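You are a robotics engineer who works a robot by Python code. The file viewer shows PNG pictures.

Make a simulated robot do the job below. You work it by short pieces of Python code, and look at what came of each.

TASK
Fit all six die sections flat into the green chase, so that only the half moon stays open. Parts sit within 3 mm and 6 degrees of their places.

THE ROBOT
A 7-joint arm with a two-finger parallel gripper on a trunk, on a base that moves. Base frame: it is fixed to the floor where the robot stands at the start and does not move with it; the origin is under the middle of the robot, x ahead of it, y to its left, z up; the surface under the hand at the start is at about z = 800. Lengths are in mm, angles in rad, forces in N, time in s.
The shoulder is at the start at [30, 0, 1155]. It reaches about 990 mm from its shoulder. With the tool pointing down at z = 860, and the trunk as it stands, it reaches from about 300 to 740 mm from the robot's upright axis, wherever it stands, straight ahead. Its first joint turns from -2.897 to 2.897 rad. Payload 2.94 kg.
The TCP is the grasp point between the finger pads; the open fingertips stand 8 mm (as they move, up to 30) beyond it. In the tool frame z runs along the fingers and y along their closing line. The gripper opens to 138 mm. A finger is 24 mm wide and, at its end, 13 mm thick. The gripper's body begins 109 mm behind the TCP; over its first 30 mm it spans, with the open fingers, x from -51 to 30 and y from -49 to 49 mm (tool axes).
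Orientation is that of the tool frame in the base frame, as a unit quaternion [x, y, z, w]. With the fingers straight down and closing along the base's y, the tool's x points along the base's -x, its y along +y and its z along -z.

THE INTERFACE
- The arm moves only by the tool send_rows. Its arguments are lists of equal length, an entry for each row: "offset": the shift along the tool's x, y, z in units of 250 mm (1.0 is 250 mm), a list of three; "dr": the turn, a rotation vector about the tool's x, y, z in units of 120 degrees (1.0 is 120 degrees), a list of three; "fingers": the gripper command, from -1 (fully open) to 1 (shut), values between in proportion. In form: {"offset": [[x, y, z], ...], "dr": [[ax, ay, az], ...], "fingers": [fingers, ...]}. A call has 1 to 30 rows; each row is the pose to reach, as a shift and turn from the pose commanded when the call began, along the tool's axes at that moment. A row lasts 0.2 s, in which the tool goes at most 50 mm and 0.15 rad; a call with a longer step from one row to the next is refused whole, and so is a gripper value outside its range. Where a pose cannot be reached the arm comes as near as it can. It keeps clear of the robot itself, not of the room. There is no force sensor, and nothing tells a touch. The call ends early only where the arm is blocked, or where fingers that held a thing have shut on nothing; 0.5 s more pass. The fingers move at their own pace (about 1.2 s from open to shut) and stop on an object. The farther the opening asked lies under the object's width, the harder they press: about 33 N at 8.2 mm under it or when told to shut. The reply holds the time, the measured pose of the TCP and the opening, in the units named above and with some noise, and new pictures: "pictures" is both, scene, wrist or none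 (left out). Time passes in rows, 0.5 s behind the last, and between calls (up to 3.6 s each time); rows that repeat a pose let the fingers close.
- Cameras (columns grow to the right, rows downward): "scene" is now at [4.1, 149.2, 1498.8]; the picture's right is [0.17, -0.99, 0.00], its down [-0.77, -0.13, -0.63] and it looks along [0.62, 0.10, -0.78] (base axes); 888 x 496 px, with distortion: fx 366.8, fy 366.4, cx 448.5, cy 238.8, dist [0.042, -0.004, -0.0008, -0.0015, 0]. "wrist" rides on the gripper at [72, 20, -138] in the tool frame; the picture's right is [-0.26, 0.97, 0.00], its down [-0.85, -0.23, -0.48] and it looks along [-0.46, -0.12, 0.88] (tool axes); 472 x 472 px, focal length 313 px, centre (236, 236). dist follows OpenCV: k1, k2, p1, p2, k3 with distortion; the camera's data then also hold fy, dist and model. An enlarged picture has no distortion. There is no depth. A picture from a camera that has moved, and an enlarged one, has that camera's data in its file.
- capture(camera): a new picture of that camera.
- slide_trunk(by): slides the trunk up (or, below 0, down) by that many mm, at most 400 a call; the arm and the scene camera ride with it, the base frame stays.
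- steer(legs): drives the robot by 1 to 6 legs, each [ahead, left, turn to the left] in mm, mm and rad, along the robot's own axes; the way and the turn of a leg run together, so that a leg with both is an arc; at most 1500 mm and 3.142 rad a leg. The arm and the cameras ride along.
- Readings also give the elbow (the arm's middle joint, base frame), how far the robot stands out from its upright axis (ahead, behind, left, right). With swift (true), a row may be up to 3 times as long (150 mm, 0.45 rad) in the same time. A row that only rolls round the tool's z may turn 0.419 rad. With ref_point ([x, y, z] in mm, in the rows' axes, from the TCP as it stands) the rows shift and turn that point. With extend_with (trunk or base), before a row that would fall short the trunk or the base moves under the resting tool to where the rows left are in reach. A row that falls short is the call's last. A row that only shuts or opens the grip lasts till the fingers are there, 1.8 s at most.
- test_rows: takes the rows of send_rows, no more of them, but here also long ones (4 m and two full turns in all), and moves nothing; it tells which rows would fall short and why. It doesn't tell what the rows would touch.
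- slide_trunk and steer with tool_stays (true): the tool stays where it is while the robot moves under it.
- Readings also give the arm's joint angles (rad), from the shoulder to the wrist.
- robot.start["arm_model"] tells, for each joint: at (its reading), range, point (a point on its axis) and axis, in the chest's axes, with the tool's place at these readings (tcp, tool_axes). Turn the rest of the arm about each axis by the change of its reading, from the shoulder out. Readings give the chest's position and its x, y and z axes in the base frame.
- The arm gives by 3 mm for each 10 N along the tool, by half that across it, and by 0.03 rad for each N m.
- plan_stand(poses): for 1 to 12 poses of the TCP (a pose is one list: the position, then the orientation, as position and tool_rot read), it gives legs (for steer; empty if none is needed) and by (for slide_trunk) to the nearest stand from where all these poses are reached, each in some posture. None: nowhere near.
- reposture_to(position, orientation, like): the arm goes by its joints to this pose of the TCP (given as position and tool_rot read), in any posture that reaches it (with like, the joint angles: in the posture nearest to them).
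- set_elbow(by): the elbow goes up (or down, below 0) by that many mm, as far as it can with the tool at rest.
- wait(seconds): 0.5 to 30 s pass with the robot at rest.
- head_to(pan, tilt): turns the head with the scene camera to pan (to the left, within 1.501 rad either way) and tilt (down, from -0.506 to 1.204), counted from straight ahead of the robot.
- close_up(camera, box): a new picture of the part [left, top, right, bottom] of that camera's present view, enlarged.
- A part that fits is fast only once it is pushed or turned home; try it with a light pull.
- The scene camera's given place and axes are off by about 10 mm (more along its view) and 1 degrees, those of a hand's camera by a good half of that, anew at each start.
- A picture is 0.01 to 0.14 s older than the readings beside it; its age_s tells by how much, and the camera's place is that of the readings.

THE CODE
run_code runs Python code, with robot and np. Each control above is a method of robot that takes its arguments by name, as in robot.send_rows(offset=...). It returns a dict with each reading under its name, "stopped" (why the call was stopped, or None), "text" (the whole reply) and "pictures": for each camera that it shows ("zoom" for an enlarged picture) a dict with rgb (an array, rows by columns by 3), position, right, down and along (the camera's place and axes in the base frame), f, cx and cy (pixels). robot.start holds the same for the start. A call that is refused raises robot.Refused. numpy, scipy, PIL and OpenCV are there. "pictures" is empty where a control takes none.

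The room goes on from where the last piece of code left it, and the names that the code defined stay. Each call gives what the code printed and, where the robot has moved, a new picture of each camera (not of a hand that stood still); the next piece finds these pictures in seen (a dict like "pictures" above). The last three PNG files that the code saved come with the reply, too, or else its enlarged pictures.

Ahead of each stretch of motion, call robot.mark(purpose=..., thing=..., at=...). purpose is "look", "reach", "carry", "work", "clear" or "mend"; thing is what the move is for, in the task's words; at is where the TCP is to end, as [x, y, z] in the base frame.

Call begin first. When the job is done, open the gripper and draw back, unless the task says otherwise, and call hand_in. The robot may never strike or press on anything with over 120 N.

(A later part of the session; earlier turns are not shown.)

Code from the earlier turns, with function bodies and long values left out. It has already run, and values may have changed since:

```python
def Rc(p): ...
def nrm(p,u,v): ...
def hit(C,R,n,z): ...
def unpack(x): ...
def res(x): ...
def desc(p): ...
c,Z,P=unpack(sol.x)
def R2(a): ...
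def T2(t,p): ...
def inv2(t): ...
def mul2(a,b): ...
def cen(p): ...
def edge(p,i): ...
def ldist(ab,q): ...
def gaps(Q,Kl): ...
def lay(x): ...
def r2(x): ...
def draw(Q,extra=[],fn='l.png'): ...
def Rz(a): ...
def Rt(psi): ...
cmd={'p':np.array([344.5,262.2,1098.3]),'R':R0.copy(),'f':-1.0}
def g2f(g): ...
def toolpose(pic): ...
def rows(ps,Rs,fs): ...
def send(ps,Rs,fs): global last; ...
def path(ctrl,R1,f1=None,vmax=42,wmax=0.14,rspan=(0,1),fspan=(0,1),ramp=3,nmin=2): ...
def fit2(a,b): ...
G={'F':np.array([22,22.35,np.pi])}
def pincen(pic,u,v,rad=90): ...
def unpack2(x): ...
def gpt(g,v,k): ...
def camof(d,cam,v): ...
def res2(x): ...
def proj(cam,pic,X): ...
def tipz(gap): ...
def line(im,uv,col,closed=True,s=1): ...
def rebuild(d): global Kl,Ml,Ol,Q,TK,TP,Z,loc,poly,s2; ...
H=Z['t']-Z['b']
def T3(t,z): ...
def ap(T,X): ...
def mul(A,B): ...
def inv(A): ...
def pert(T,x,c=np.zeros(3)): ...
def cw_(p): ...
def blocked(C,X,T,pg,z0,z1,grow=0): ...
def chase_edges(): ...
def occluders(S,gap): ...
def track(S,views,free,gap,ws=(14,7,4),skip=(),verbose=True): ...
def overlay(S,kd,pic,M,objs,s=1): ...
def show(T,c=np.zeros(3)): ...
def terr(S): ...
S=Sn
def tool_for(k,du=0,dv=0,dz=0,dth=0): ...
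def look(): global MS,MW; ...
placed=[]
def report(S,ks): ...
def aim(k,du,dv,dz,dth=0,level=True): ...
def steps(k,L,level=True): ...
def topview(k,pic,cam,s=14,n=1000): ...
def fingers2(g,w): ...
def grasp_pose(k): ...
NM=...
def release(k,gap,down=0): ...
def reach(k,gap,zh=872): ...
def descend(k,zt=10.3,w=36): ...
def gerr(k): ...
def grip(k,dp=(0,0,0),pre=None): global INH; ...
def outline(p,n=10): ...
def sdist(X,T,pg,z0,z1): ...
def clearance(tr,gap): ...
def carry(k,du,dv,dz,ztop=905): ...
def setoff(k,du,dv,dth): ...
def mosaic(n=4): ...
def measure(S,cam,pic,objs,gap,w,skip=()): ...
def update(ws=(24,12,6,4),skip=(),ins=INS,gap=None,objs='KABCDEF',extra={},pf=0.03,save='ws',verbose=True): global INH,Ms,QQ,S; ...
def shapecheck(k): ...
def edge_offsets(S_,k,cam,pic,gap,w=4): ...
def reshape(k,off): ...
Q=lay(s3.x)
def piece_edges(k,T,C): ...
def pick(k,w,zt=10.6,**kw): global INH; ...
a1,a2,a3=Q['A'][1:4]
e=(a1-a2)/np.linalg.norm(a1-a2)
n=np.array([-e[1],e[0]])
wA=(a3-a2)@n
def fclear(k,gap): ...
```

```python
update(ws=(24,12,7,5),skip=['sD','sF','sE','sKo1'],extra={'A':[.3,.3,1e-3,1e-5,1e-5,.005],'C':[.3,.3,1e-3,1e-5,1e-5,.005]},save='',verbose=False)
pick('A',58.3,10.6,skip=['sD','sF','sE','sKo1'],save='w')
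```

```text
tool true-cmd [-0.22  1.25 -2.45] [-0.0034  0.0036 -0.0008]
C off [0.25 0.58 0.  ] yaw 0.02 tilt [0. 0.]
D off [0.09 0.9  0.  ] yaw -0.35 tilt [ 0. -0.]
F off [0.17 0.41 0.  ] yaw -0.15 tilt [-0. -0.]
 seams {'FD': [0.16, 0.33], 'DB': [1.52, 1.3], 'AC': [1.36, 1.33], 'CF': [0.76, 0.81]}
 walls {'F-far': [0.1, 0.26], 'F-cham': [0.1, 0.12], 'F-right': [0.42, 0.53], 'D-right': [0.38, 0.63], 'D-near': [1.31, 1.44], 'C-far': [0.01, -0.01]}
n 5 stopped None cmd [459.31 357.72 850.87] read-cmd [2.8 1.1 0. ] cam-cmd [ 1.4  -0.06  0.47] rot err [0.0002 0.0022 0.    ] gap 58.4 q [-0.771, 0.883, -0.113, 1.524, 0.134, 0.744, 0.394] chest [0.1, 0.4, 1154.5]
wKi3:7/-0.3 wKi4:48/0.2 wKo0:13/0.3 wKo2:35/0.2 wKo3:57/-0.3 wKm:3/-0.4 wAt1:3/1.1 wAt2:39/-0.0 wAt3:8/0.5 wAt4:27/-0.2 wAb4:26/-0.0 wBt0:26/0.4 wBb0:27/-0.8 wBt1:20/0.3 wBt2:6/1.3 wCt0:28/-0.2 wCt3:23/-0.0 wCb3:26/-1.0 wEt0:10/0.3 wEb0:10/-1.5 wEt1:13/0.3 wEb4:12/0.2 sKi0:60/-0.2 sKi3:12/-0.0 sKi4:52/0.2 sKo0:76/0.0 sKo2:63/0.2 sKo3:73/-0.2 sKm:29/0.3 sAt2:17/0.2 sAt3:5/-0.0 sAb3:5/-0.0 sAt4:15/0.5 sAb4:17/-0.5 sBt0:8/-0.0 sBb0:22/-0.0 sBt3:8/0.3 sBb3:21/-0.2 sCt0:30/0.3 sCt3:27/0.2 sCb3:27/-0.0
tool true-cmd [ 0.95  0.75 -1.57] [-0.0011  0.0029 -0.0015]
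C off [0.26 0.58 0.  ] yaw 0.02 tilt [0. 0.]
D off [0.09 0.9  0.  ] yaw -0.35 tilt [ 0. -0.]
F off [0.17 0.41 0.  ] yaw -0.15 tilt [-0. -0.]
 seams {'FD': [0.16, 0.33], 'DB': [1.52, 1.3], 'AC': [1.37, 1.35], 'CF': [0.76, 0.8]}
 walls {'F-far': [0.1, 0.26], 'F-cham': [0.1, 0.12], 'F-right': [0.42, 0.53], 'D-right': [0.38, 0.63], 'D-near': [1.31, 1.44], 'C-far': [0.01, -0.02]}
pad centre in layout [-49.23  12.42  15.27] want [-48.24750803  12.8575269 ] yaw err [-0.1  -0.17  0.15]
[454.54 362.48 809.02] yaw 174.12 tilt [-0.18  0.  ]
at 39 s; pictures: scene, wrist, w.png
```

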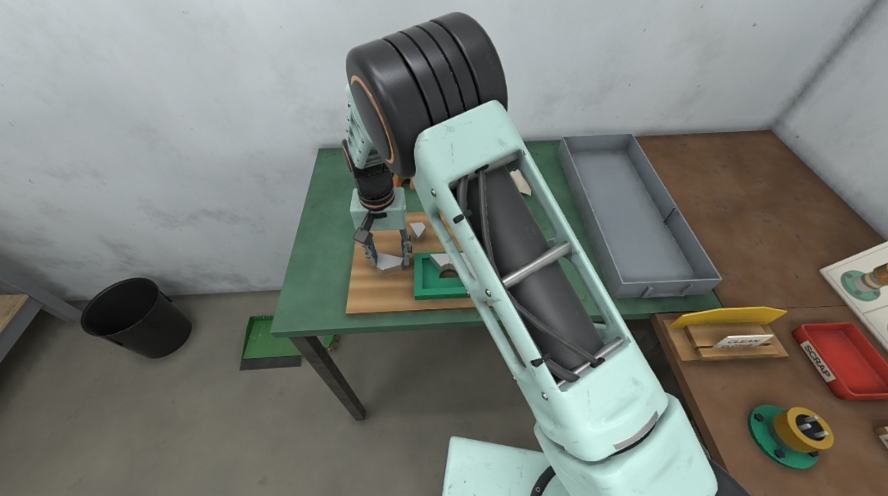

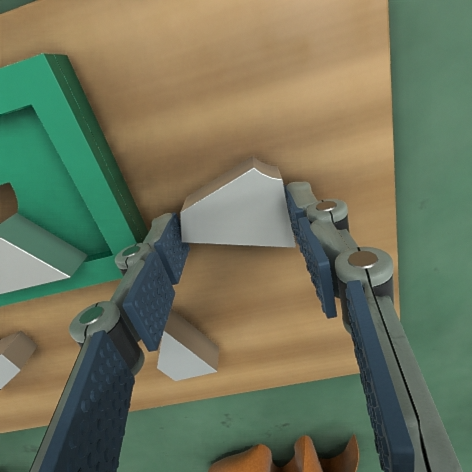

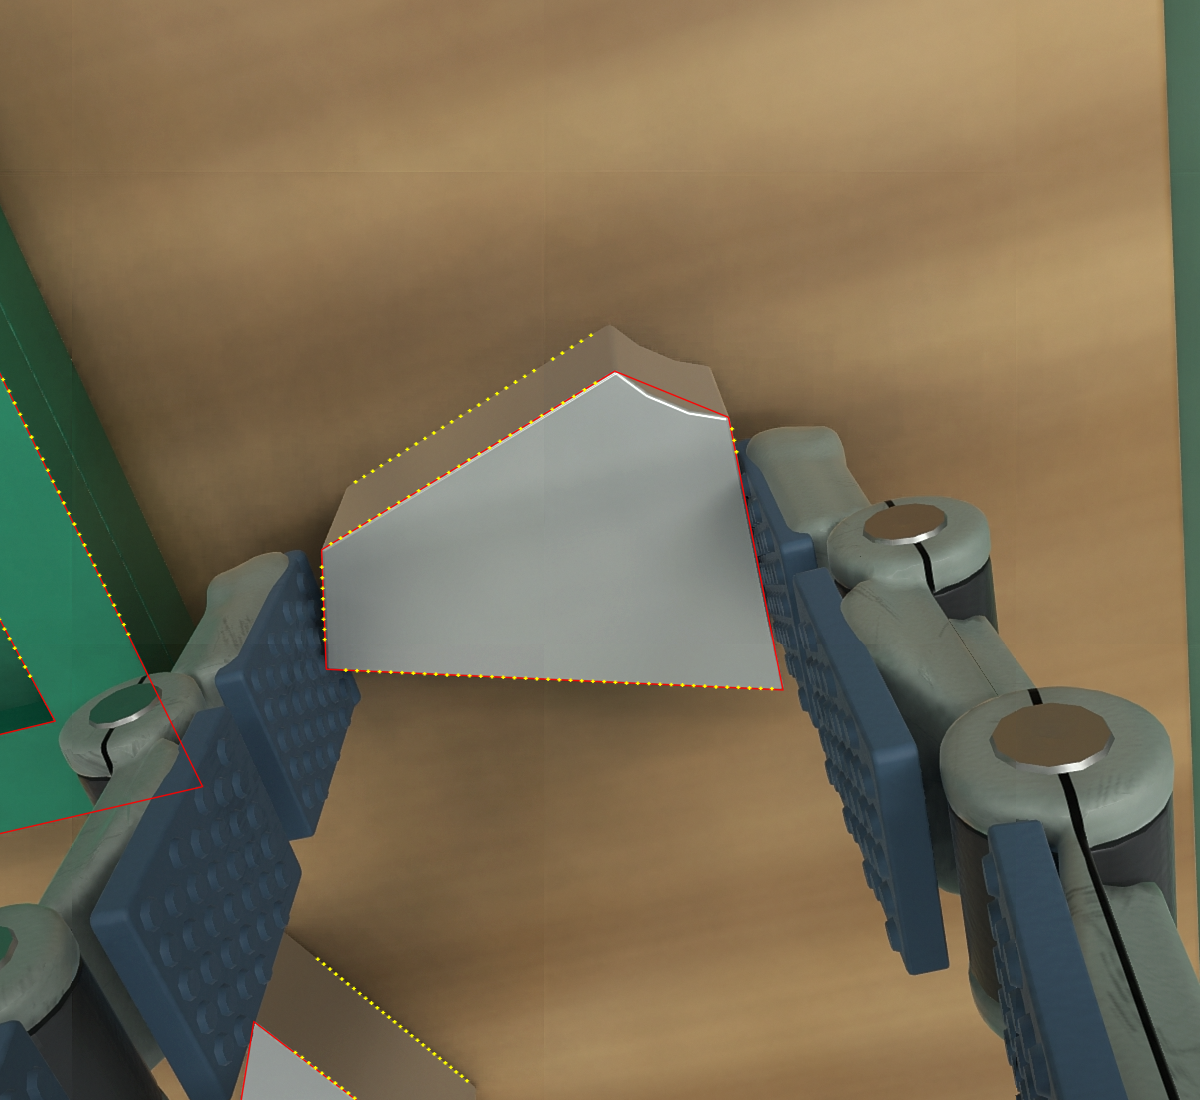

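```python
BIAS=np.array([0.0,0.0,-1.2])
carry('A',3.2,-10,5.5,ztop=900)
look();update(ws=(24,12,7,5))
```

```text
psi 119.9108175937707
19 every row is in reach
clearance ['K12', 'K12', 'K20', 'K24', 'K23', 'K23', 'C23', 'C24', 'C25', 'C20', 'C16', 'C15', 'C14', 'C12', 'C10', 'C8', 'C3', 'C3', 'C3']
n 19 stopped None cmd [441.54 268.73 867.8 ] read-cmd [1.  0.4 0. ] cam-cmd [ 0.78 -0.7   1.8 ] rot err [-0.0016  0.0008  0.0013] gap 58.4 q [-0.351, 0.738, 0.295, 1.81, -0.335, 0.644, -1.251] chest [0.4, 0.6, 1154.9]
wKi0:46/-1.1 wKo0:52/0.8 wKo2:70/-0.0 wKo3:44/0.1 wKm:25/-0.9 wAt1:3/3.0 wAt2:39/-0.2 wAt3:8/-0.2 wAt4:27/0.4 wAb4:5/-0.3 wBt0:32/-0.0 wBt1:5/1.4 wBt2:3/1.0 wBt3:22/0.7 wBb3:23/-0.3 wCt0:32/0.2 wCt3:27/1.9 wDt3:23/0.1 wEt0:10/5.1 wEb0:10/4.3 wFt5:20/1.2 sKi0:79/0.0 sKi4:49/1.5 sKo0:100/-0.0 sKo1:73/0.5 sKo2:58/0.2 sKo3:71/0.0 sKm:23/0.5 sAt1:4/0.6 sAb1:5/0.1 sAt2:39/0.9 sCt0:14/0.5 sDt1:30/0.8 sDt2:9/-0.3 sDt3:23/-0.6 sDb3:20/-0.8 sEt0:4/0.7 sEb0:10/0.7 sEt4:33/0.5 sEb4:33/-0.3 sFt0:12/0.3 sFt1:7/0.0 sFt5:20/0.8
tool true-cmd [ 1.52 -0.26 -1.3 ] [-0.0023  0.0007  0.0015]
A off [ 3.64 -8.38  5.09] yaw 0.17 tilt [0.   0.09]
C off [0.22 0.58 0.  ] yaw 0.02 tilt [0. 0.]
D off [0.13 0.91 0.  ] yaw -0.34 tilt [-0. -0.]
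F off [0.17 0.47 0.  ] yaw -0.15 tilt [-0. -0.]
 seams {'FD': [0.22, 0.39], 'DB': [1.55, 1.34], 'EA': [-8.27, -8.36], 'AC': [3.14, 3.23], 'CF': [0.77, 0.82]}
 walls {'F-far': [0.03, 0.19], 'F-cham': [0.05, 0.08], 'F-right': [0.42, 0.53], 'D-right': [0.36, 0.59], 'D-near': [1.32, 1.45], 'A-left': [4.32, 4.1], 'A-far': [8.96, 8.95], 'C-far': [0.02, -0.01]}
at 44 s; pictures: scene, wrist, w.png, s.png
```

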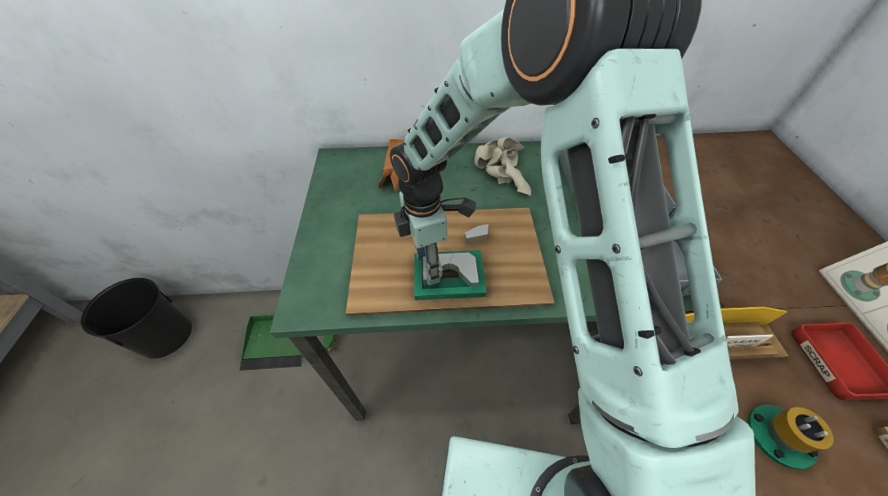

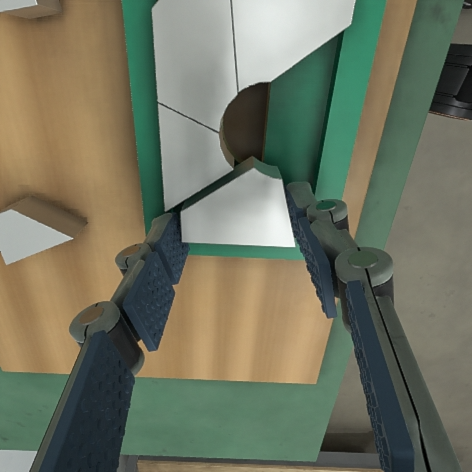

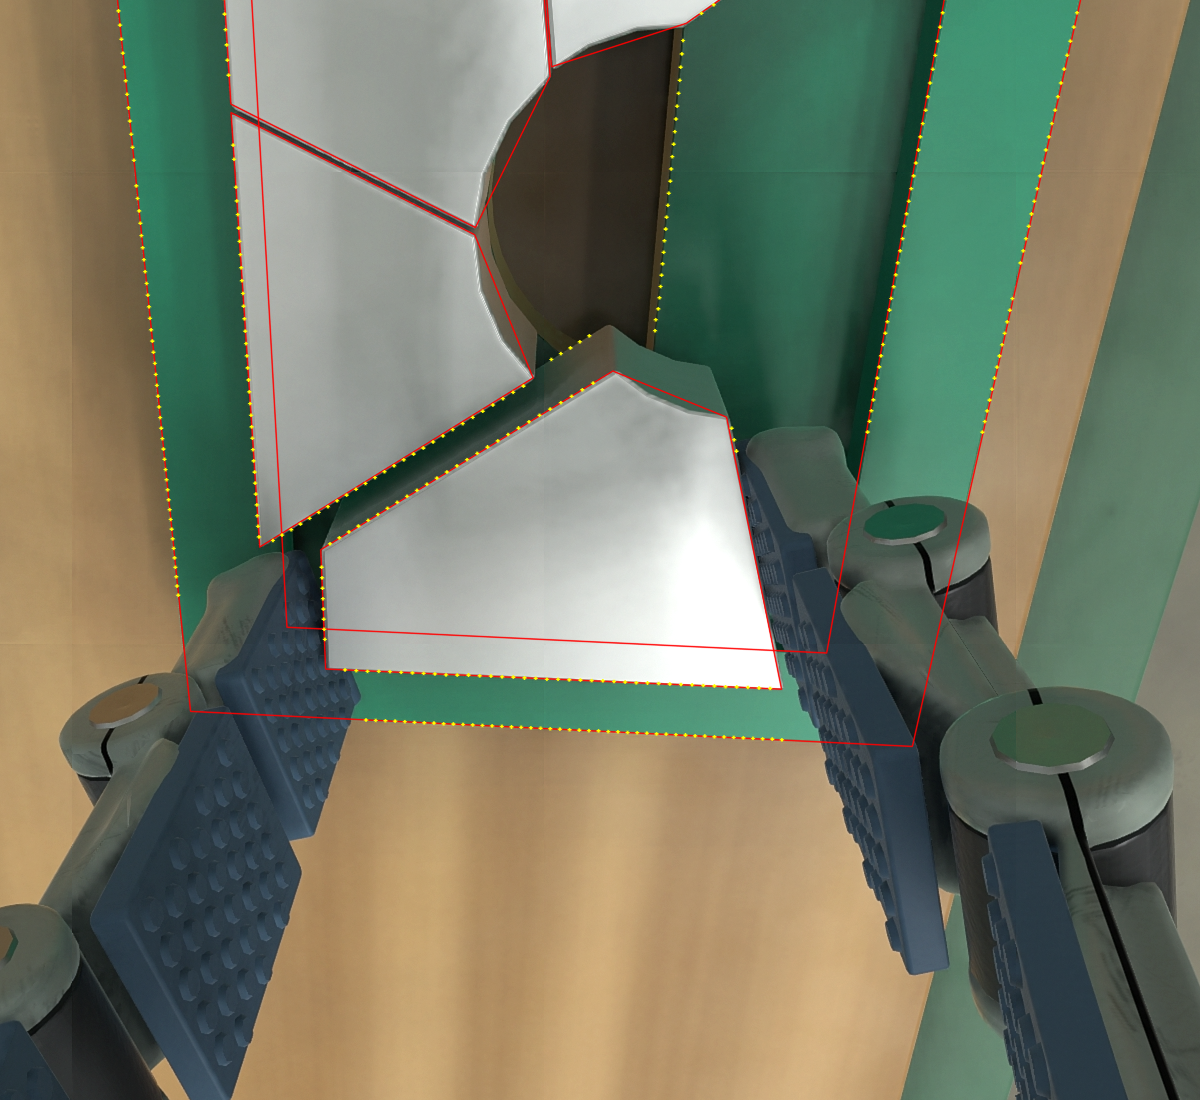

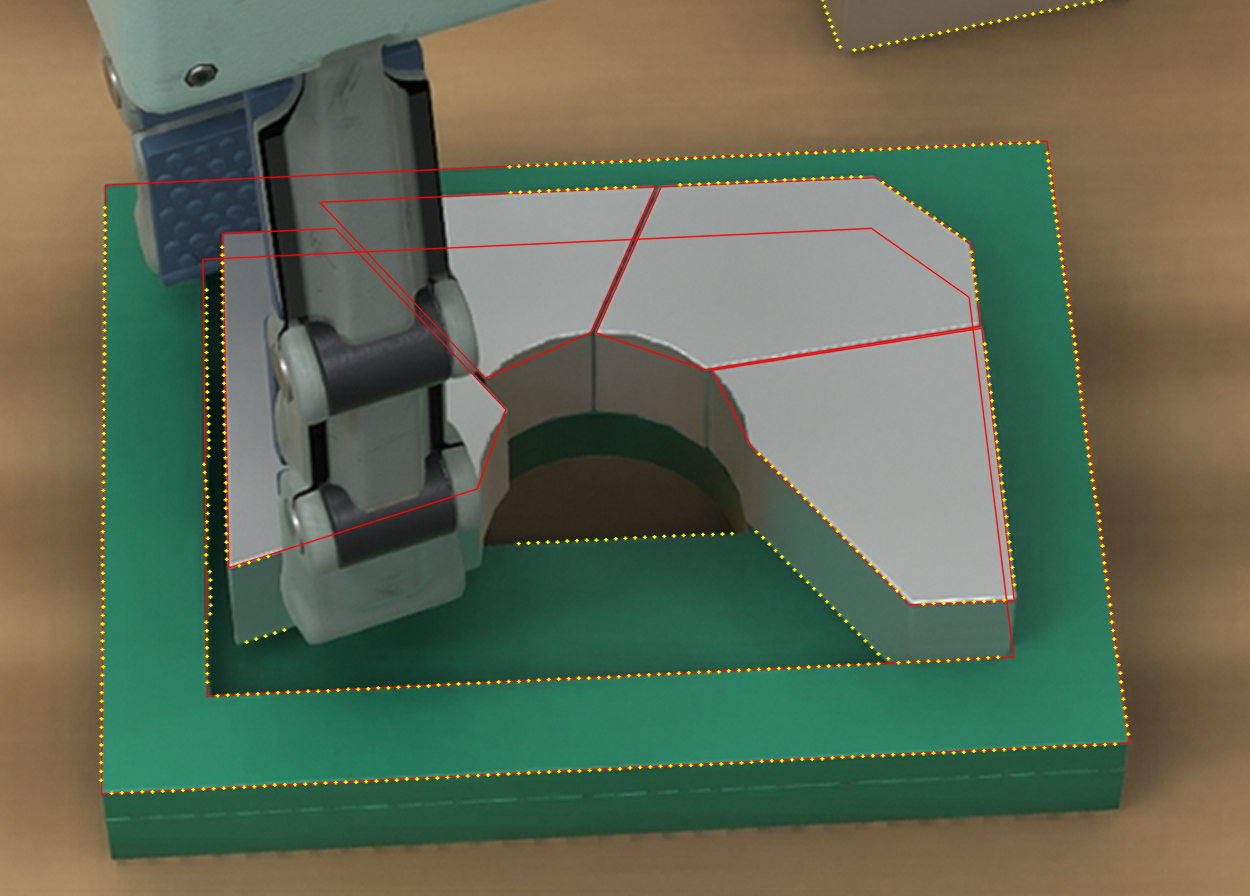

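```python
steps('A',[(2.2,-7,4),(0.3,-4.2,2.6),(-0.5,-1.4,1.6),(-0.6,0.3,1.0),(-0.6,0.7,0.2)],level=False)
look();update(ws=(24,12,7,5),skip=['sKi4'],ins=[.05,.05,.05,.001,.001,.002],objs='KABCDF')
```

```text
n 5 stopped None cmd [449.52 274.81 862.91] read-cmd [ 0.6 -1.6  0.2] cam-cmd [ 0.18 -0.39 -0.08] rot err [-0.0061 -0.0016  0.0037] gap 58.4 q [-0.361, 0.764, 0.29, 1.772, -0.339, 0.656, -1.244] chest [0.2, 0.4, 1154.9]
wKi0:48/-1.0 wKo0:58/0.7 wKo2:63/0.0 wKo3:42/0.0 wKm:29/-0.8 wAt1:3/2.8 wAt2:39/-0.2 wAt3:8/-0.0 wBt0:32/0.2 wBt1:11/0.2 wBt2:6/0.3 wBt3:22/0.8 wBb3:23/-0.2 wCt0:32/0.2 wDt3:23/0.2 wFt5:19/1.1 sKi0:79/0.0 sKo0:100/0.0 sKo1:73/0.5 sKo2:62/0.2 sKo3:73/0.0 sKm:26/0.4 sAt1:4/0.5 sAb1:5/-0.3 sAt2:39/0.3 sCt0:18/0.3 sDt1:30/0.8 sDt2:9/-0.3 sDt3:23/-0.3 sDb3:20/-0.5 sFt0:12/0.0 sFt1:7/-0.0 sFt5:20/0.5
tool true-cmd [ 0.66 -0.57 -1.26] [-0.0038  0.0011  0.0031]
A off [-0.43 -0.24  0.24] yaw 0.13 tilt [-0.02  0.  ]
C off [0.22 0.59 0.  ] yaw 0.02 tilt [0. 0.]
D off [0.14 0.91 0.  ] yaw -0.33 tilt [-0. -0.]
F off [0.17 0.53 0.  ] yaw -0.15 tilt [-0. -0.]
 seams {'FD': [0.29, 0.45], 'DB': [1.55, 1.35], 'EA': [0.7, 0.64], 'AC': [1.79, 1.86], 'CF': [0.75, 0.81]}
 walls {'F-far': [-0.03, 0.14], 'F-cham': [0.01, 0.04], 'F-right': [0.42, 0.53], 'D-right': [0.35, 0.57], 'D-near': [1.32, 1.45], 'A-left': [0.23, 0.05], 'A-far': [0.81, 0.81], 'C-far': [-0.0, -0.03]}
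at 45 s; pictures: scene, wrist, w.png, s.png
```

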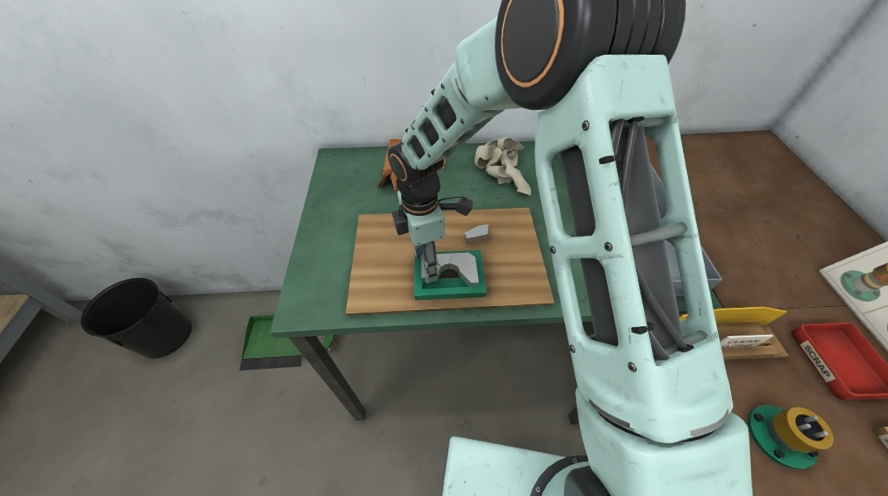

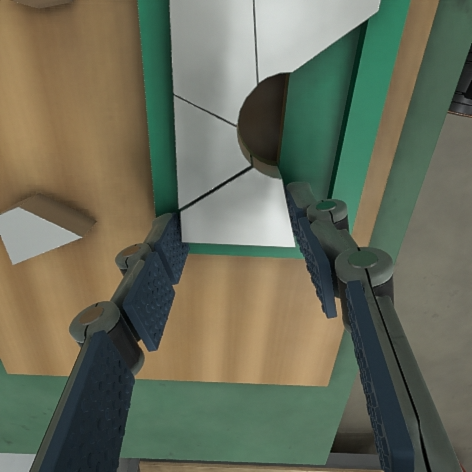

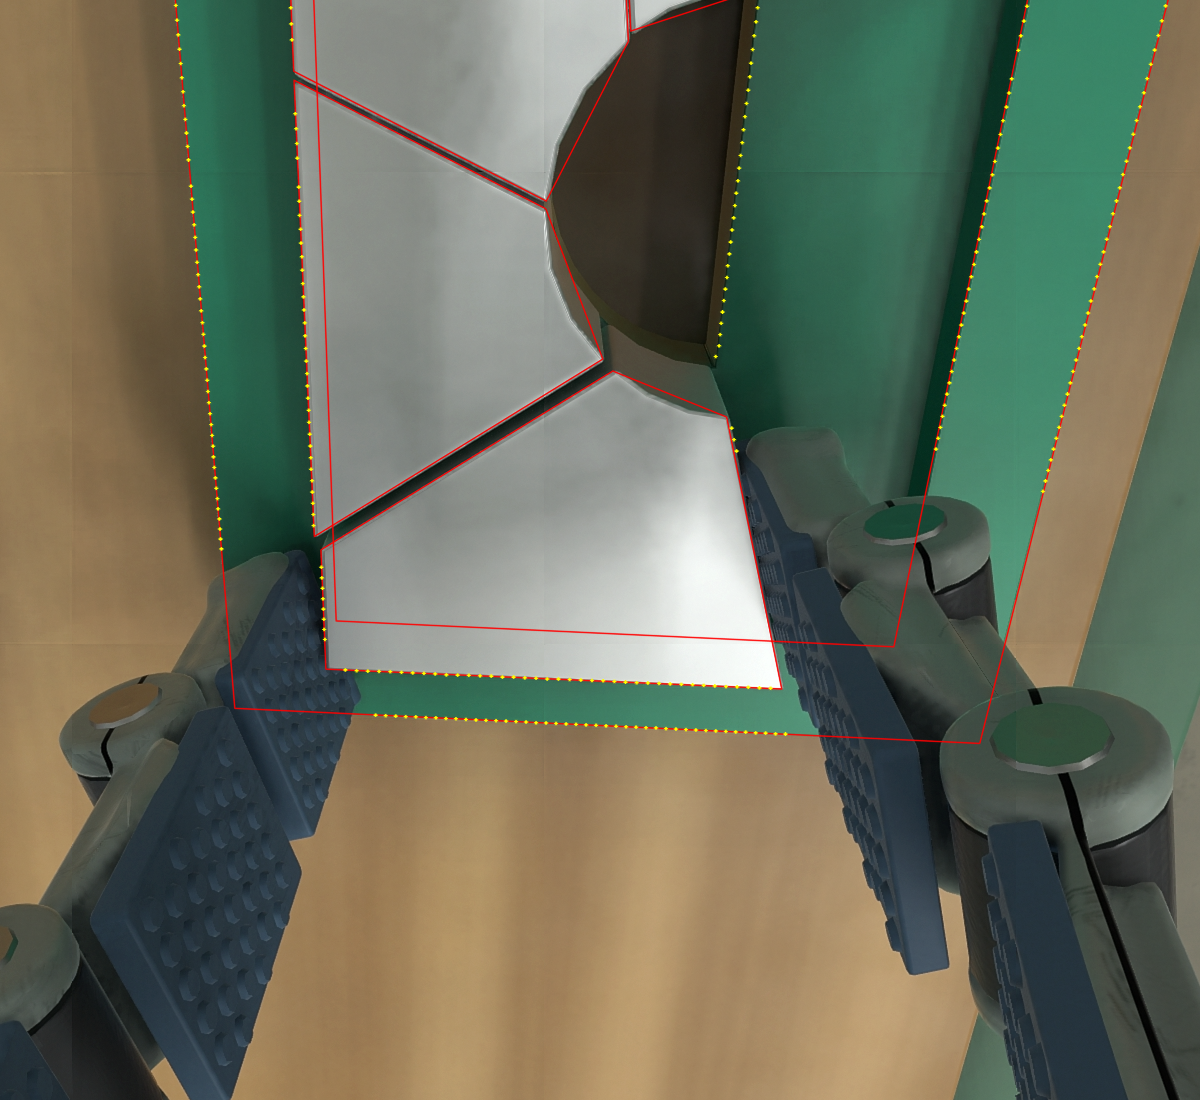

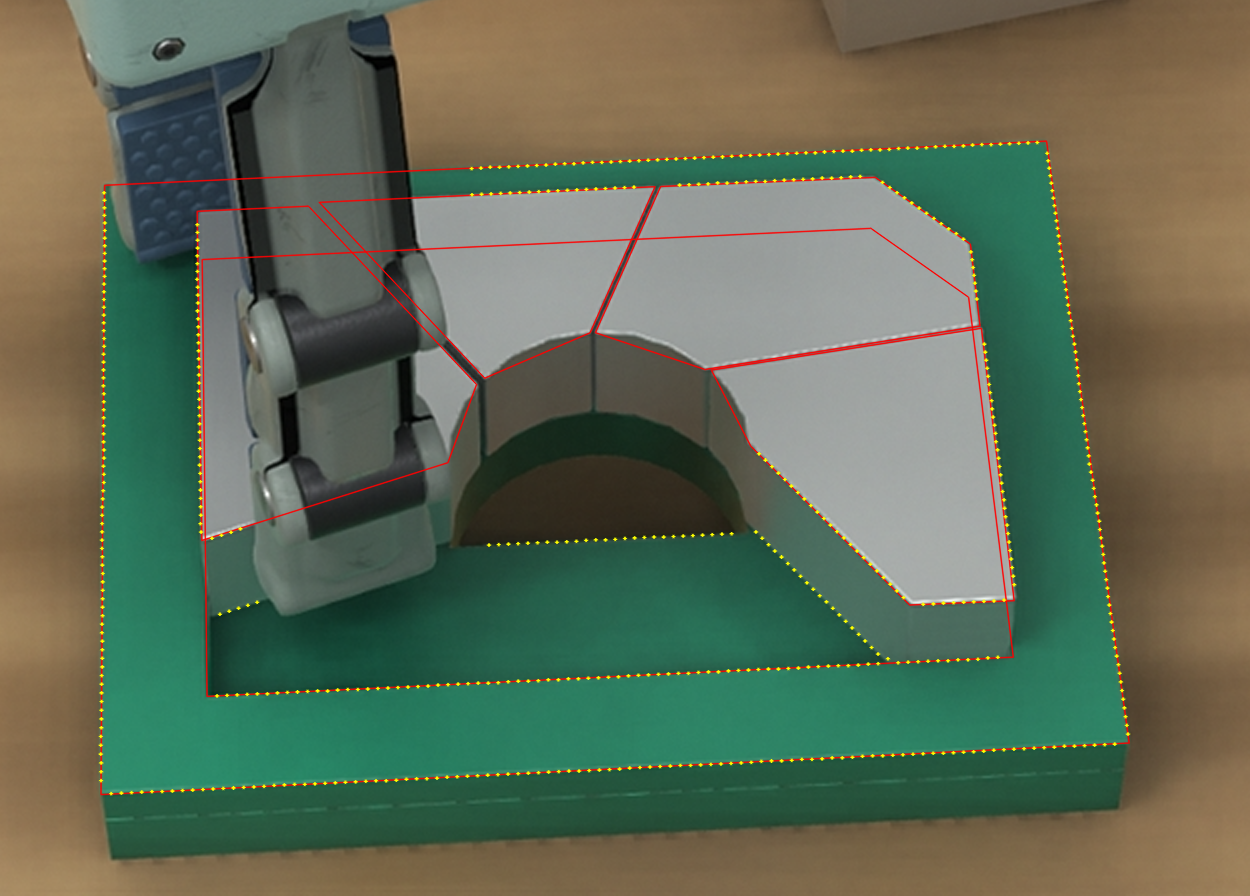

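```python
print(Q['E'].round(2),Q['B'].round(2))
def uv2w(du,dv,dz=0): return S['K'][1]@np.array([du,dv,dz],float)
def release(k,gap,dp=None):
    robot.mark(purpose='clear',thing=NM[k],at=(cmd['p']+[0,0,22]).tolist())
    p=cmd['p']+(uv2w(*dp) if dp else 0);ps=([p] if dp else [])+[p];fs=([cmd['f']] if dp else [])+[g2f(gap)]
    send(ps,[cmd['R']]*len(ps),fs)
    yaw=np.arctan2(S[k][1][1,0],S[k][1][0,0]);c=np.r_[cen(Q[k]),0];cw=ap(S[k],c);cw[2]=Z['f'];S[k]=(cw-Rz(yaw)@c,Rz(yaw));S['held']=None;placed.append(k)
G['E']=np.array([-3.6,(Q['E'][3,1]+Q['E'][4,1])/2,np.pi]);print(fclear('E',48))
release('A',67,(0,0.9,-0.3))
def reach(k,gap,zh=872,up=48):
    p,psi=grasp_pose(k);p0=cmd['p'].copy();print('psi',np.degrees(psi))
    ps,Rs,fs=path([p0+[0,0,14],p0+[0,0,up],[p[0],p[1],zh+38],[p[0],p[1],zh+12],[p[0],p[1],zh+2.5]],Rt(psi),g2f(gap),rspan=(.22,.8),fspan=(.35,.75),vmax=30)
    tr=(ps+[np.r_[p[:2],zh]],Rs+Rs[-1:],fs+fs[-1:])
    t=robot.test_rows(**rows(*tr))['text'];print(len(tr[0]),t,[(q-p0).round(1).tolist() for q in ps[:3]]);assert 'every row' in t
    robot.mark(purpose='reach',thing=NM[k],at=[p[0],p[1],Z['b']+40]);send(*tr)
reach('E',48)
look();update(ws=(24,12,7,5),skip=['sKi4'],pf=0.3,extra={'E':[.3,.3,1e-3,1e-5,1e-5,.005]});gerr('E');shapecheck('E')
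```

```text
[[-59.82 -39.51]
 [-59.85 -22.17]
 [-21.98 -10.28]
 [  3.44 -10.33]
 [ -8.37 -39.64]] [[ 43.24 -39.64]
 [ -7.46 -39.57]
 [  4.3  -10.39]
 [ 21.8  -10.38]]
{'A': np.float64(134.5), 'B': np.float64(122.7), 'C': np.float64(54.0), 'D': np.float64(62.6), 'F': np.float64(60.8), 'K': np.float64(21.8)}
n 2 stopped None cmd [450.4  275.   862.61] read-cmd [-0.1  1.7 -0.6] cam-cmd [-0.77  0.52  0.26] rot err [ 0.0002 -0.0026  0.0025] gap 66.8 q [-0.358, 0.766, 0.293, 1.768, -0.337, 0.656, -1.25] chest [0.1, 0.5, 1154.9]
psi 113.63283074863362
12 every row is in reach [[0.0, 0.0, 9.4], [0.0, 0.0, 28.1], [14.8, -13.7, 43.2]]
n 12 stopped None cmd [584.   151.27 872.  ] read-cmd [-1.1  0.2  0.8] cam-cmd [-0.81  0.51  0.64] rot err [0.0001 0.0025 0.0004] gap 48.6 q [-0.079, 0.894, 0.29, 1.463, -0.304, 0.833, -1.511] chest [0.1, 0.5, 1154.9]
wKi0:24/0.0 wKo1:37/-0.2 wBt0:32/0.5 wBt1:20/0.5 wBt2:10/0.8 wBb2:10/0.3 wBt3:23/0.8 wBb3:22/-0.5 wDt1:18/-0.0 wDt3:14/0.3 wEt0:10/-0.6 wEt1:24/-0.0 wEt2:15/-0.6 wEt3:20/-1.6 wEb3:19/-0.1 wFt1:5/-0.1 sKi0:79/-0.0 sKo0:100/-0.0 sKo1:73/0.2 sKo2:100/0.2 sKo3:73/0.0 sKm:29/0.3 sAt1:25/0.2 sAb1:25/-0.3 sAt2:39/-0.0 sAt3:10/0.7 sBt0:8/-0.0 sBb0:21/-0.3 sBt3:8/0.2 sBb3:20/-0.0 sCt0:32/0.0 sDt1:30/0.2 sDt2:9/-0.2 sDt3:23/0.0 sDb3:20/-0.5 sEt0:8/-0.4 sEb0:10/-0.4 sEt4:31/0.2 sEb4:33/-0.5 sFt0:12/-0.0 sFt1:7/0.2 sFt5:20/0.3
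tool true-cmd [ 0.04  0.07 -0.25] [-0.0008  0.0007  0.0017]
A off [-0.55 -0.1   0.  ] yaw -0.03 tilt [0. 0.]
C off [0.22 0.71 0.  ] yaw 0.00 tilt [0. 0.]
D off [0.33 0.89 0.  ] yaw 0.00 tilt [-0. -0.]
F off [0.12 0.73 0.  ] yaw -0.12 tilt [-0. -0.]
 seams {'FD': [0.67, 0.6], 'DB': [1.61, 1.62], 'EA': [0.84, 0.89], 'AC': [1.92, 1.88], 'CF': [0.69, 0.71]}
 walls {'F-far': [-0.22, -0.08], 'F-cham': [-0.1, -0.08], 'F-right': [0.47, 0.57], 'D-right': [0.29, 0.23], 'D-near': [1.39, 1.43], 'A-left': [0.02, 0.02], 'A-far': [0.62, 0.67], 'C-far': [-0.13, -0.14]}
pad centre in layout [ -3.28 -24.92  37.75] want [ -3.6        -24.98802114] yaw err [-0.06 -0.03 -0.01]
E t0 outward [-0.11 -0.09] sd 0.01
E t1 outward [ 0.   -0.01] sd 0.03
E t2 outward [-0.  -0.1] sd 0.11
E t3 outward [ 0.04 -0.37] sd 0.08
E b3 outward [-0.02  0.01] sd 0.01
at 48 s; pictures: scene, wrist, w.png, s.png
```

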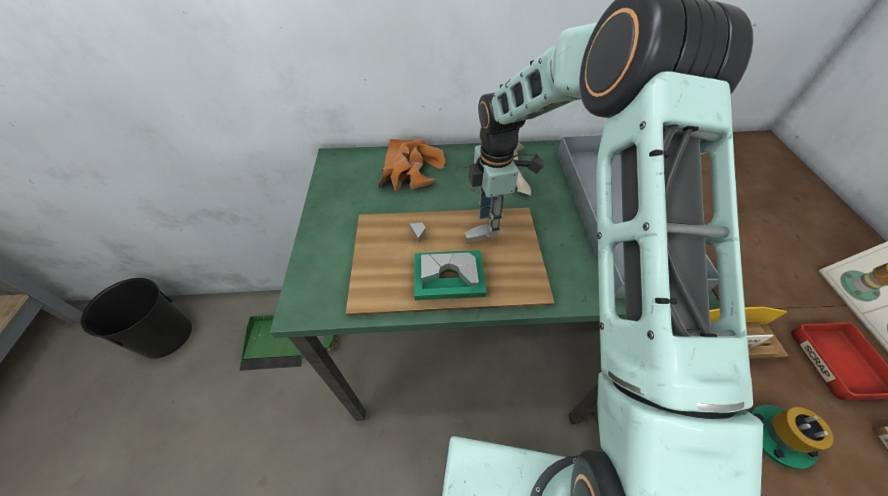

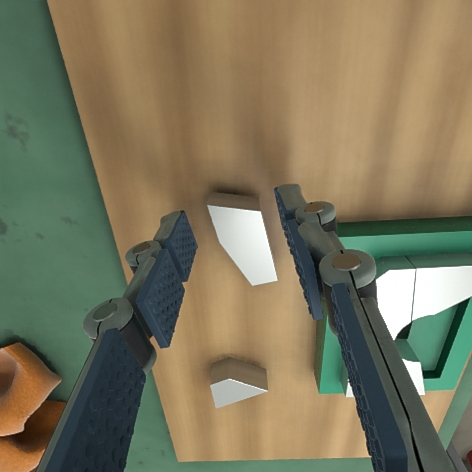

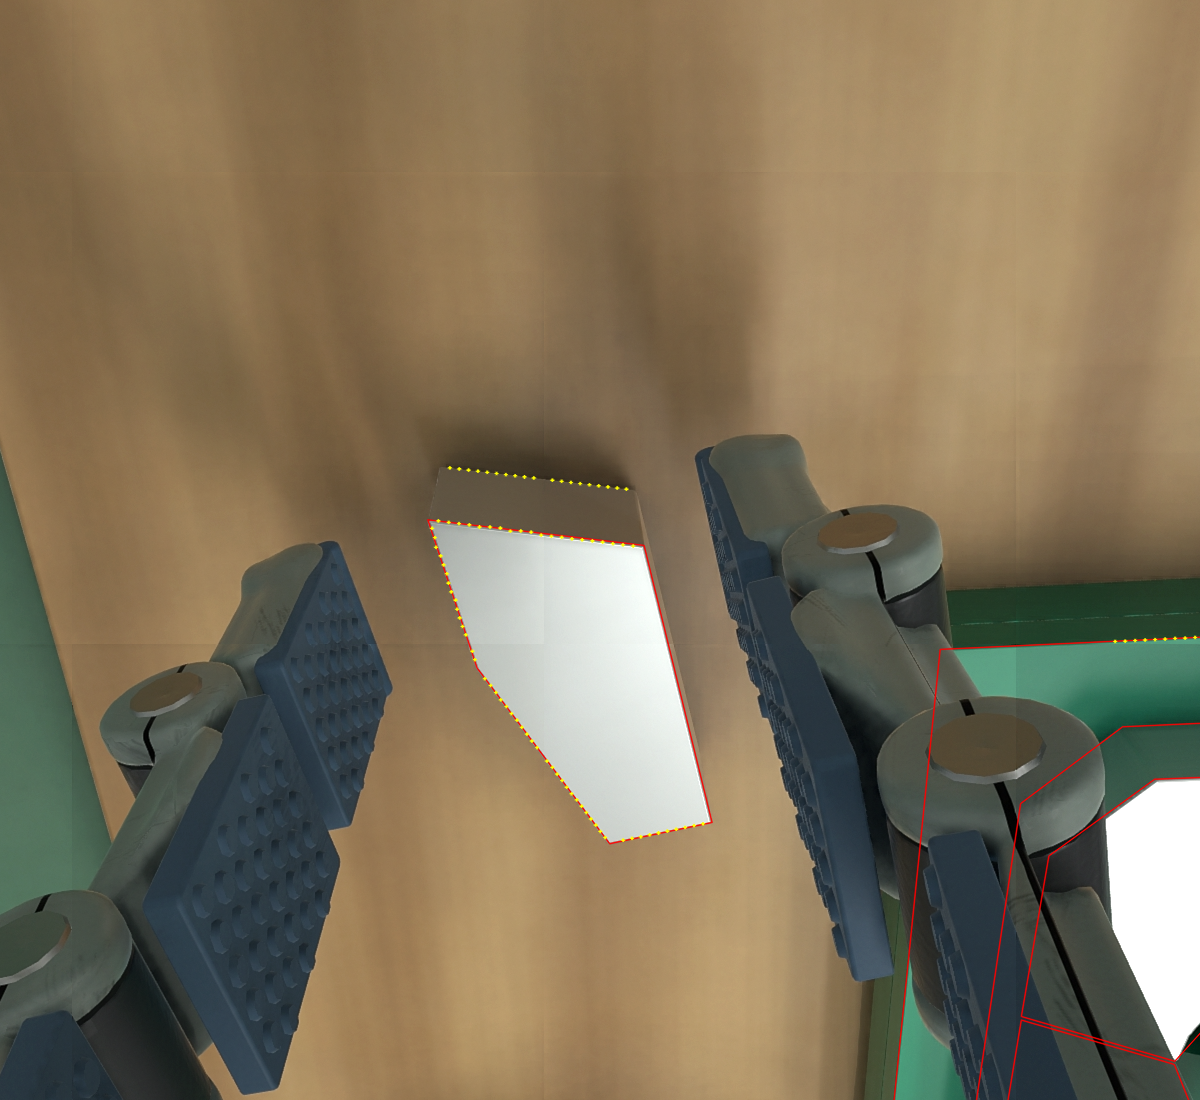

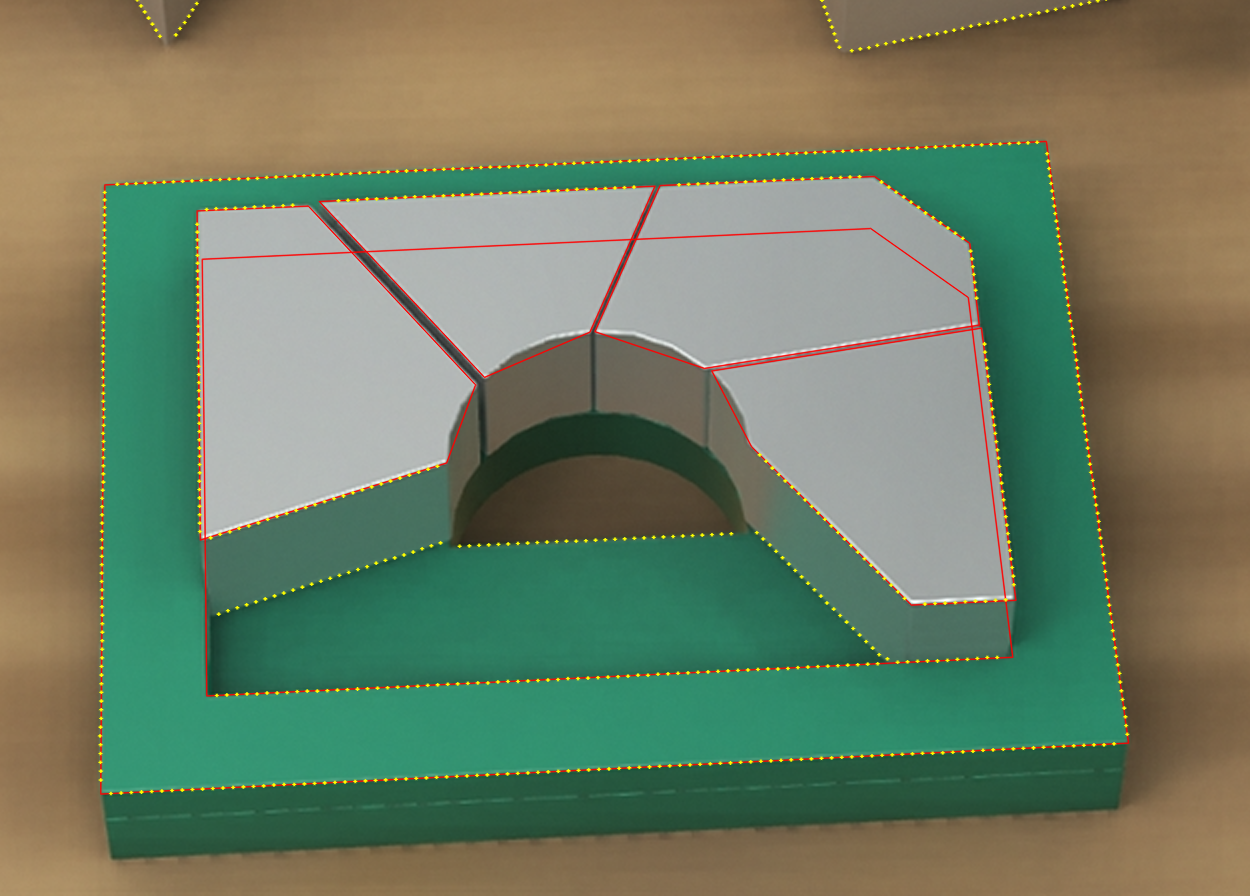

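```python
pick('E',29.3,10.6,skip=['sKi4'],save='w')
```

```text
n 5 stopped None cmd [583.81 151.54 849.84] read-cmd [-0.5 -0.  -1.3] cam-cmd [-0.44 -0.53 -2.75] rot err [0.0007 0.0034 0.0042] gap 29.7 q [-0.101, 0.934, 0.255, 1.454, -0.288, 0.792, -1.525] chest [0.0, 0.3, 1154.8]
wKi0:18/-0.2 wKi4:6/-0.0 wKo1:41/-0.0 wKo3:11/0.2 wKm:4/1.5 wAt1:13/0.2 wBt0:31/0.3 wBt1:20/0.3 wBt2:10/1.7 wBb2:10/0.1 wBt3:22/0.9 wBb3:22/-0.9 wDt1:7/0.0 wDt3:3/-1.1 wEt1:24/-0.2 wEt2:3/0.8 wEt3:17/0.4 wEb3:18/-0.8 wFt0:10/-0.5 wFt1:9/-0.2 sKi0:79/0.0 sKo0:100/0.0 sKo1:73/0.2 sKo2:100/0.2 sKo3:73/0.0 sKm:29/0.3 sAt1:25/0.3 sAb1:25/-0.2 sAt2:39/-0.0 sAt3:10/0.6 sBt0:8/0.0 sBb0:21/-0.3 sBt3:8/0.0 sBb3:20/-0.0 sCt0:32/0.0 sDt1:30/0.3 sDt2:9/-0.3 sDt3:23/0.2 sDb3:20/-0.5 sEt0:8/0.0 sEb0:10/-0.5 sEt4:28/0.2 sEb4:29/-0.5 sFt0:12/-0.0 sFt1:7/0.2 sFt5:20/0.3
tool true-cmd [ 1.14  0.47 -3.59] [0.0033 0.0058 0.003 ]
A off [-0.55 -0.09  0.  ] yaw -0.03 tilt [0. 0.]
C off [0.22 0.71 0.  ] yaw 0.00 tilt [0. 0.]
D off [0.34 0.89 0.  ] yaw -0.00 tilt [-0. -0.]
F off [0.11 0.73 0.  ] yaw -0.12 tilt [ 0. -0.]
 seams {'FD': [0.66, 0.6], 'DB': [1.62, 1.63], 'EA': [0.84, 0.89], 'AC': [1.92, 1.88], 'CF': [0.68, 0.71]}
 walls {'F-far': [-0.22, -0.07], 'F-cham': [-0.09, -0.07], 'F-right': [0.48, 0.58], 'D-right': [0.28, 0.21], 'D-near': [1.4, 1.44], 'A-left': [0.02, 0.02], 'A-far': [0.62, 0.67], 'C-far': [-0.13, -0.14]}
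pad centre in layout [ -3.6  -24.77  12.31] want [ -3.6        -24.98802114] yaw err [-0.41  0.13 -0.54]
[573.41 174.35 809.02] yaw -65.64 tilt [ 0.24 -0.09]
at 50 s; pictures: scene, wrist, w.png
```

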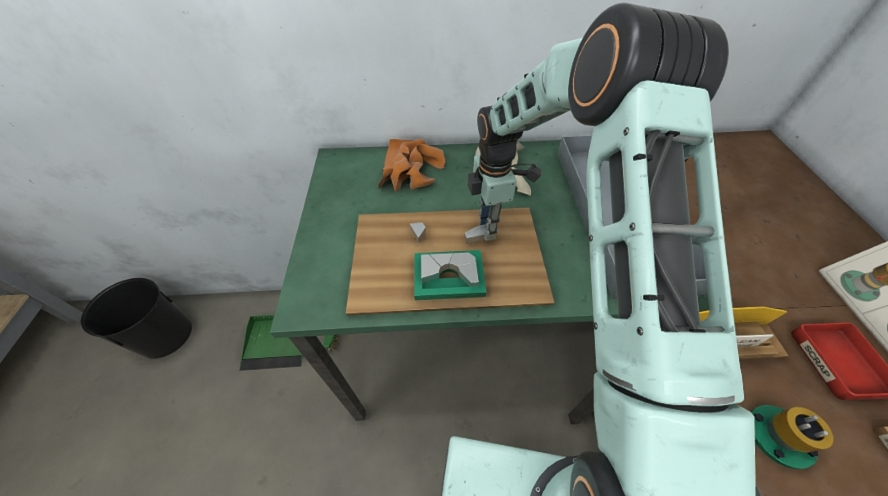

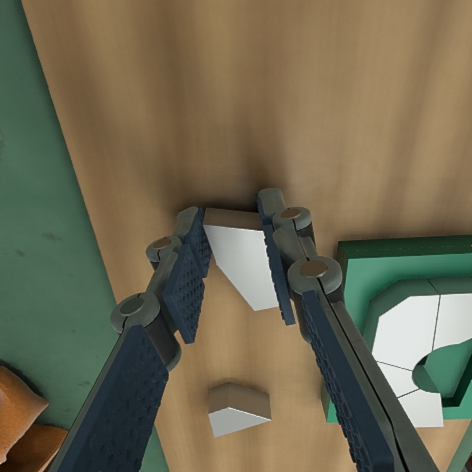

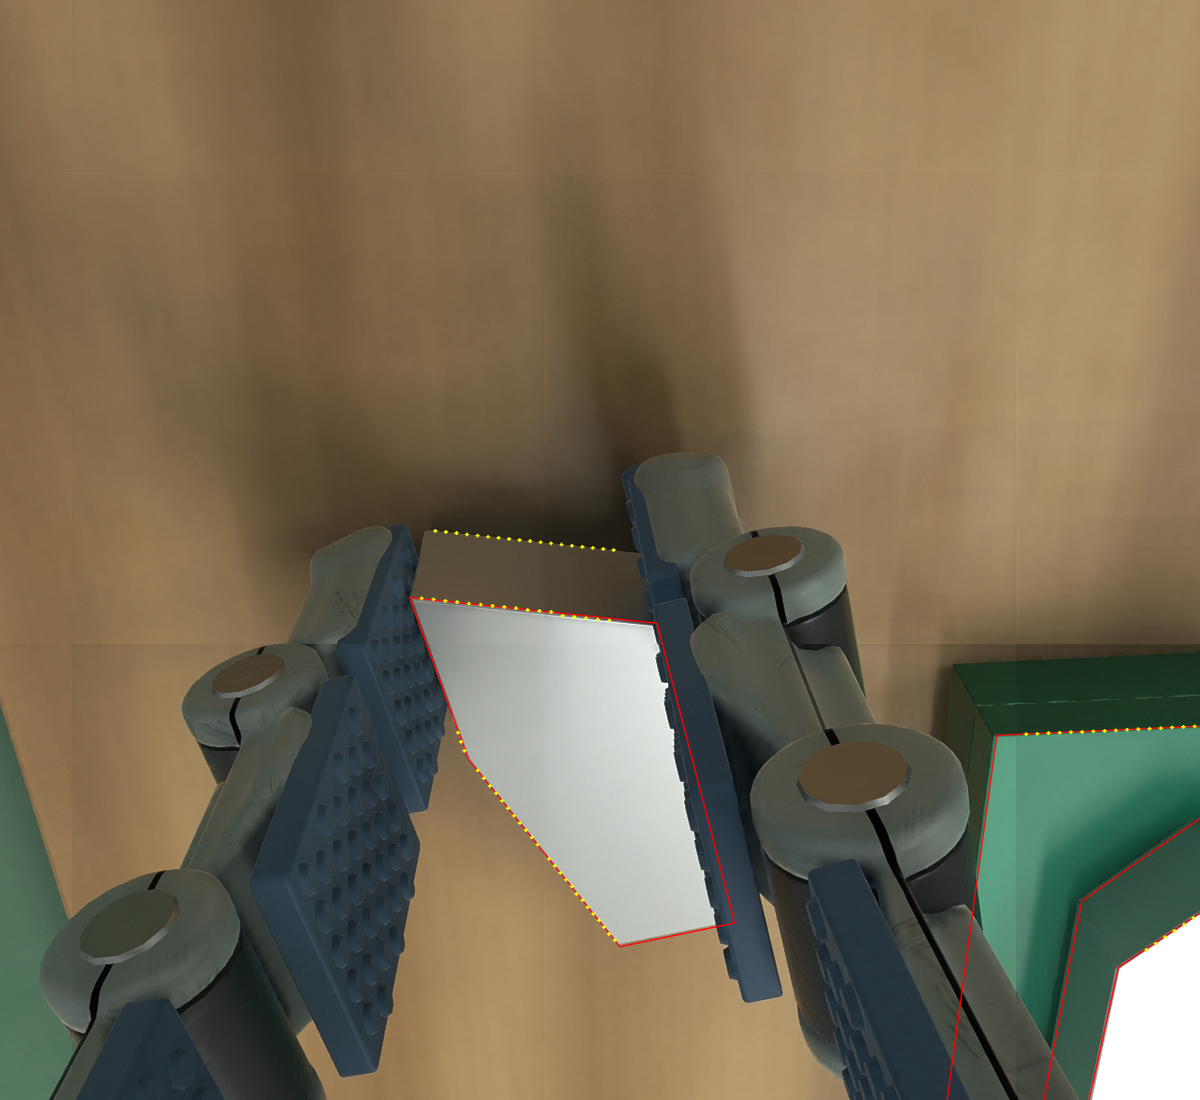

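```python
BIAS=np.array([0.3,0.0,-1.2])
carry('E',6.5,-2.0,18.5,ztop=906)
look();update(ws=(24,12,7,5),skip=['sKi4'],ins=[.3,.3,.3,.015,.015,.01])
```

```text
psi 101.8341106296057
12 every row is in reach
clearance ['K25', 'K25', 'K23', 'F23', 'C23', 'C24', 'C24', 'A23', 'A20', 'A6', 'A4', 'D4']
n 12 stopped None cmd [423.38 214.58 877.84] read-cmd [-2.  -0.1 -0.7] cam-cmd [-2.19 -0.31 -1.5 ] rot err [-0.0033  0.0051  0.0033] gap 29.7 q [-0.316, 0.63, 0.227, 1.974, -0.25, 0.571, -1.068] chest [0.4, 0.6, 1154.8]
wKi0:37/0.6 wKo0:42/0.1 wKo1:72/-0.1 wKo2:61/0.0 wKo3:19/0.2 wKm:10/0.7 wAt2:16/0.3 wBt0:13/0.3 wBt1:20/0.5 wBt2:10/0.5 wBb2:10/0.7 wBt3:18/0.8 wBb3:18/-0.4 wCt0:9/-0.3 wDt1:29/0.0 wDt3:23/0.6 wEt1:23/1.2 wEt2:3/2.0 wEt3:17/0.2 wEb3:18/-0.0 wFt0:12/-0.5 wFt1:7/-0.5 wFt5:20/-0.0 sKi0:57/0.0 sKo0:100/0.0 sKo1:64/0.3 sKo2:19/-0.0 sKo3:73/0.0 sAt1:3/0.2 sAb1:3/-0.3 sAt2:39/-0.0 sBt0:8/-0.3 sBb0:21/-0.3 sBt3:4/0.3 sBb3:4/-0.2 sDt1:30/0.2 sDt2:9/-0.5 sDt3:23/-0.2 sDb3:20/-0.3 sEt0:10/1.4 sEt1:25/-1.0 sEt4:27/0.0 sEb4:27/0.2 sFt0:7/-0.0 sFt1:7/0.2
tool true-cmd [-1.01 -0.43 -1.26] [-0.0042  0.0075  0.0031]
A off [-0.57 -0.09  0.  ] yaw -0.04 tilt [0. 0.]
C off [0.22 0.7  0.  ] yaw -0.00 tilt [0. 0.]
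D off [0.33 0.88 0.  ] yaw 0.00 tilt [-0. -0.]
E off [ 6.48 -3.45 17.89] yaw 0.10 tilt [ 0.1  -0.07]
F off [0.1  0.71 0.  ] yaw -0.12 tilt [ 0. -0.]
 seams {'FD': [0.66, 0.59], 'DB': [1.61, 1.62], 'BE': [-6.43, -6.49], 'EA': [6.07, 6.19], 'AC': [1.92, 1.89], 'CF': [0.67, 0.69]}
 walls {'F-far': [-0.2, -0.05], 'F-cham': [-0.06, -0.05], 'F-right': [0.49, 0.6], 'D-right': [0.29, 0.22], 'D-near': [1.39, 1.43], 'E-near': [-2.89, -2.92], 'E-left': [7.13, 7.04], 'A-left': [0.01, 0.01], 'A-far': [0.62, 0.67], 'C-far': [-0.12, -0.13]}
at 53 s; pictures: scene, wrist, w.png, s.png
```

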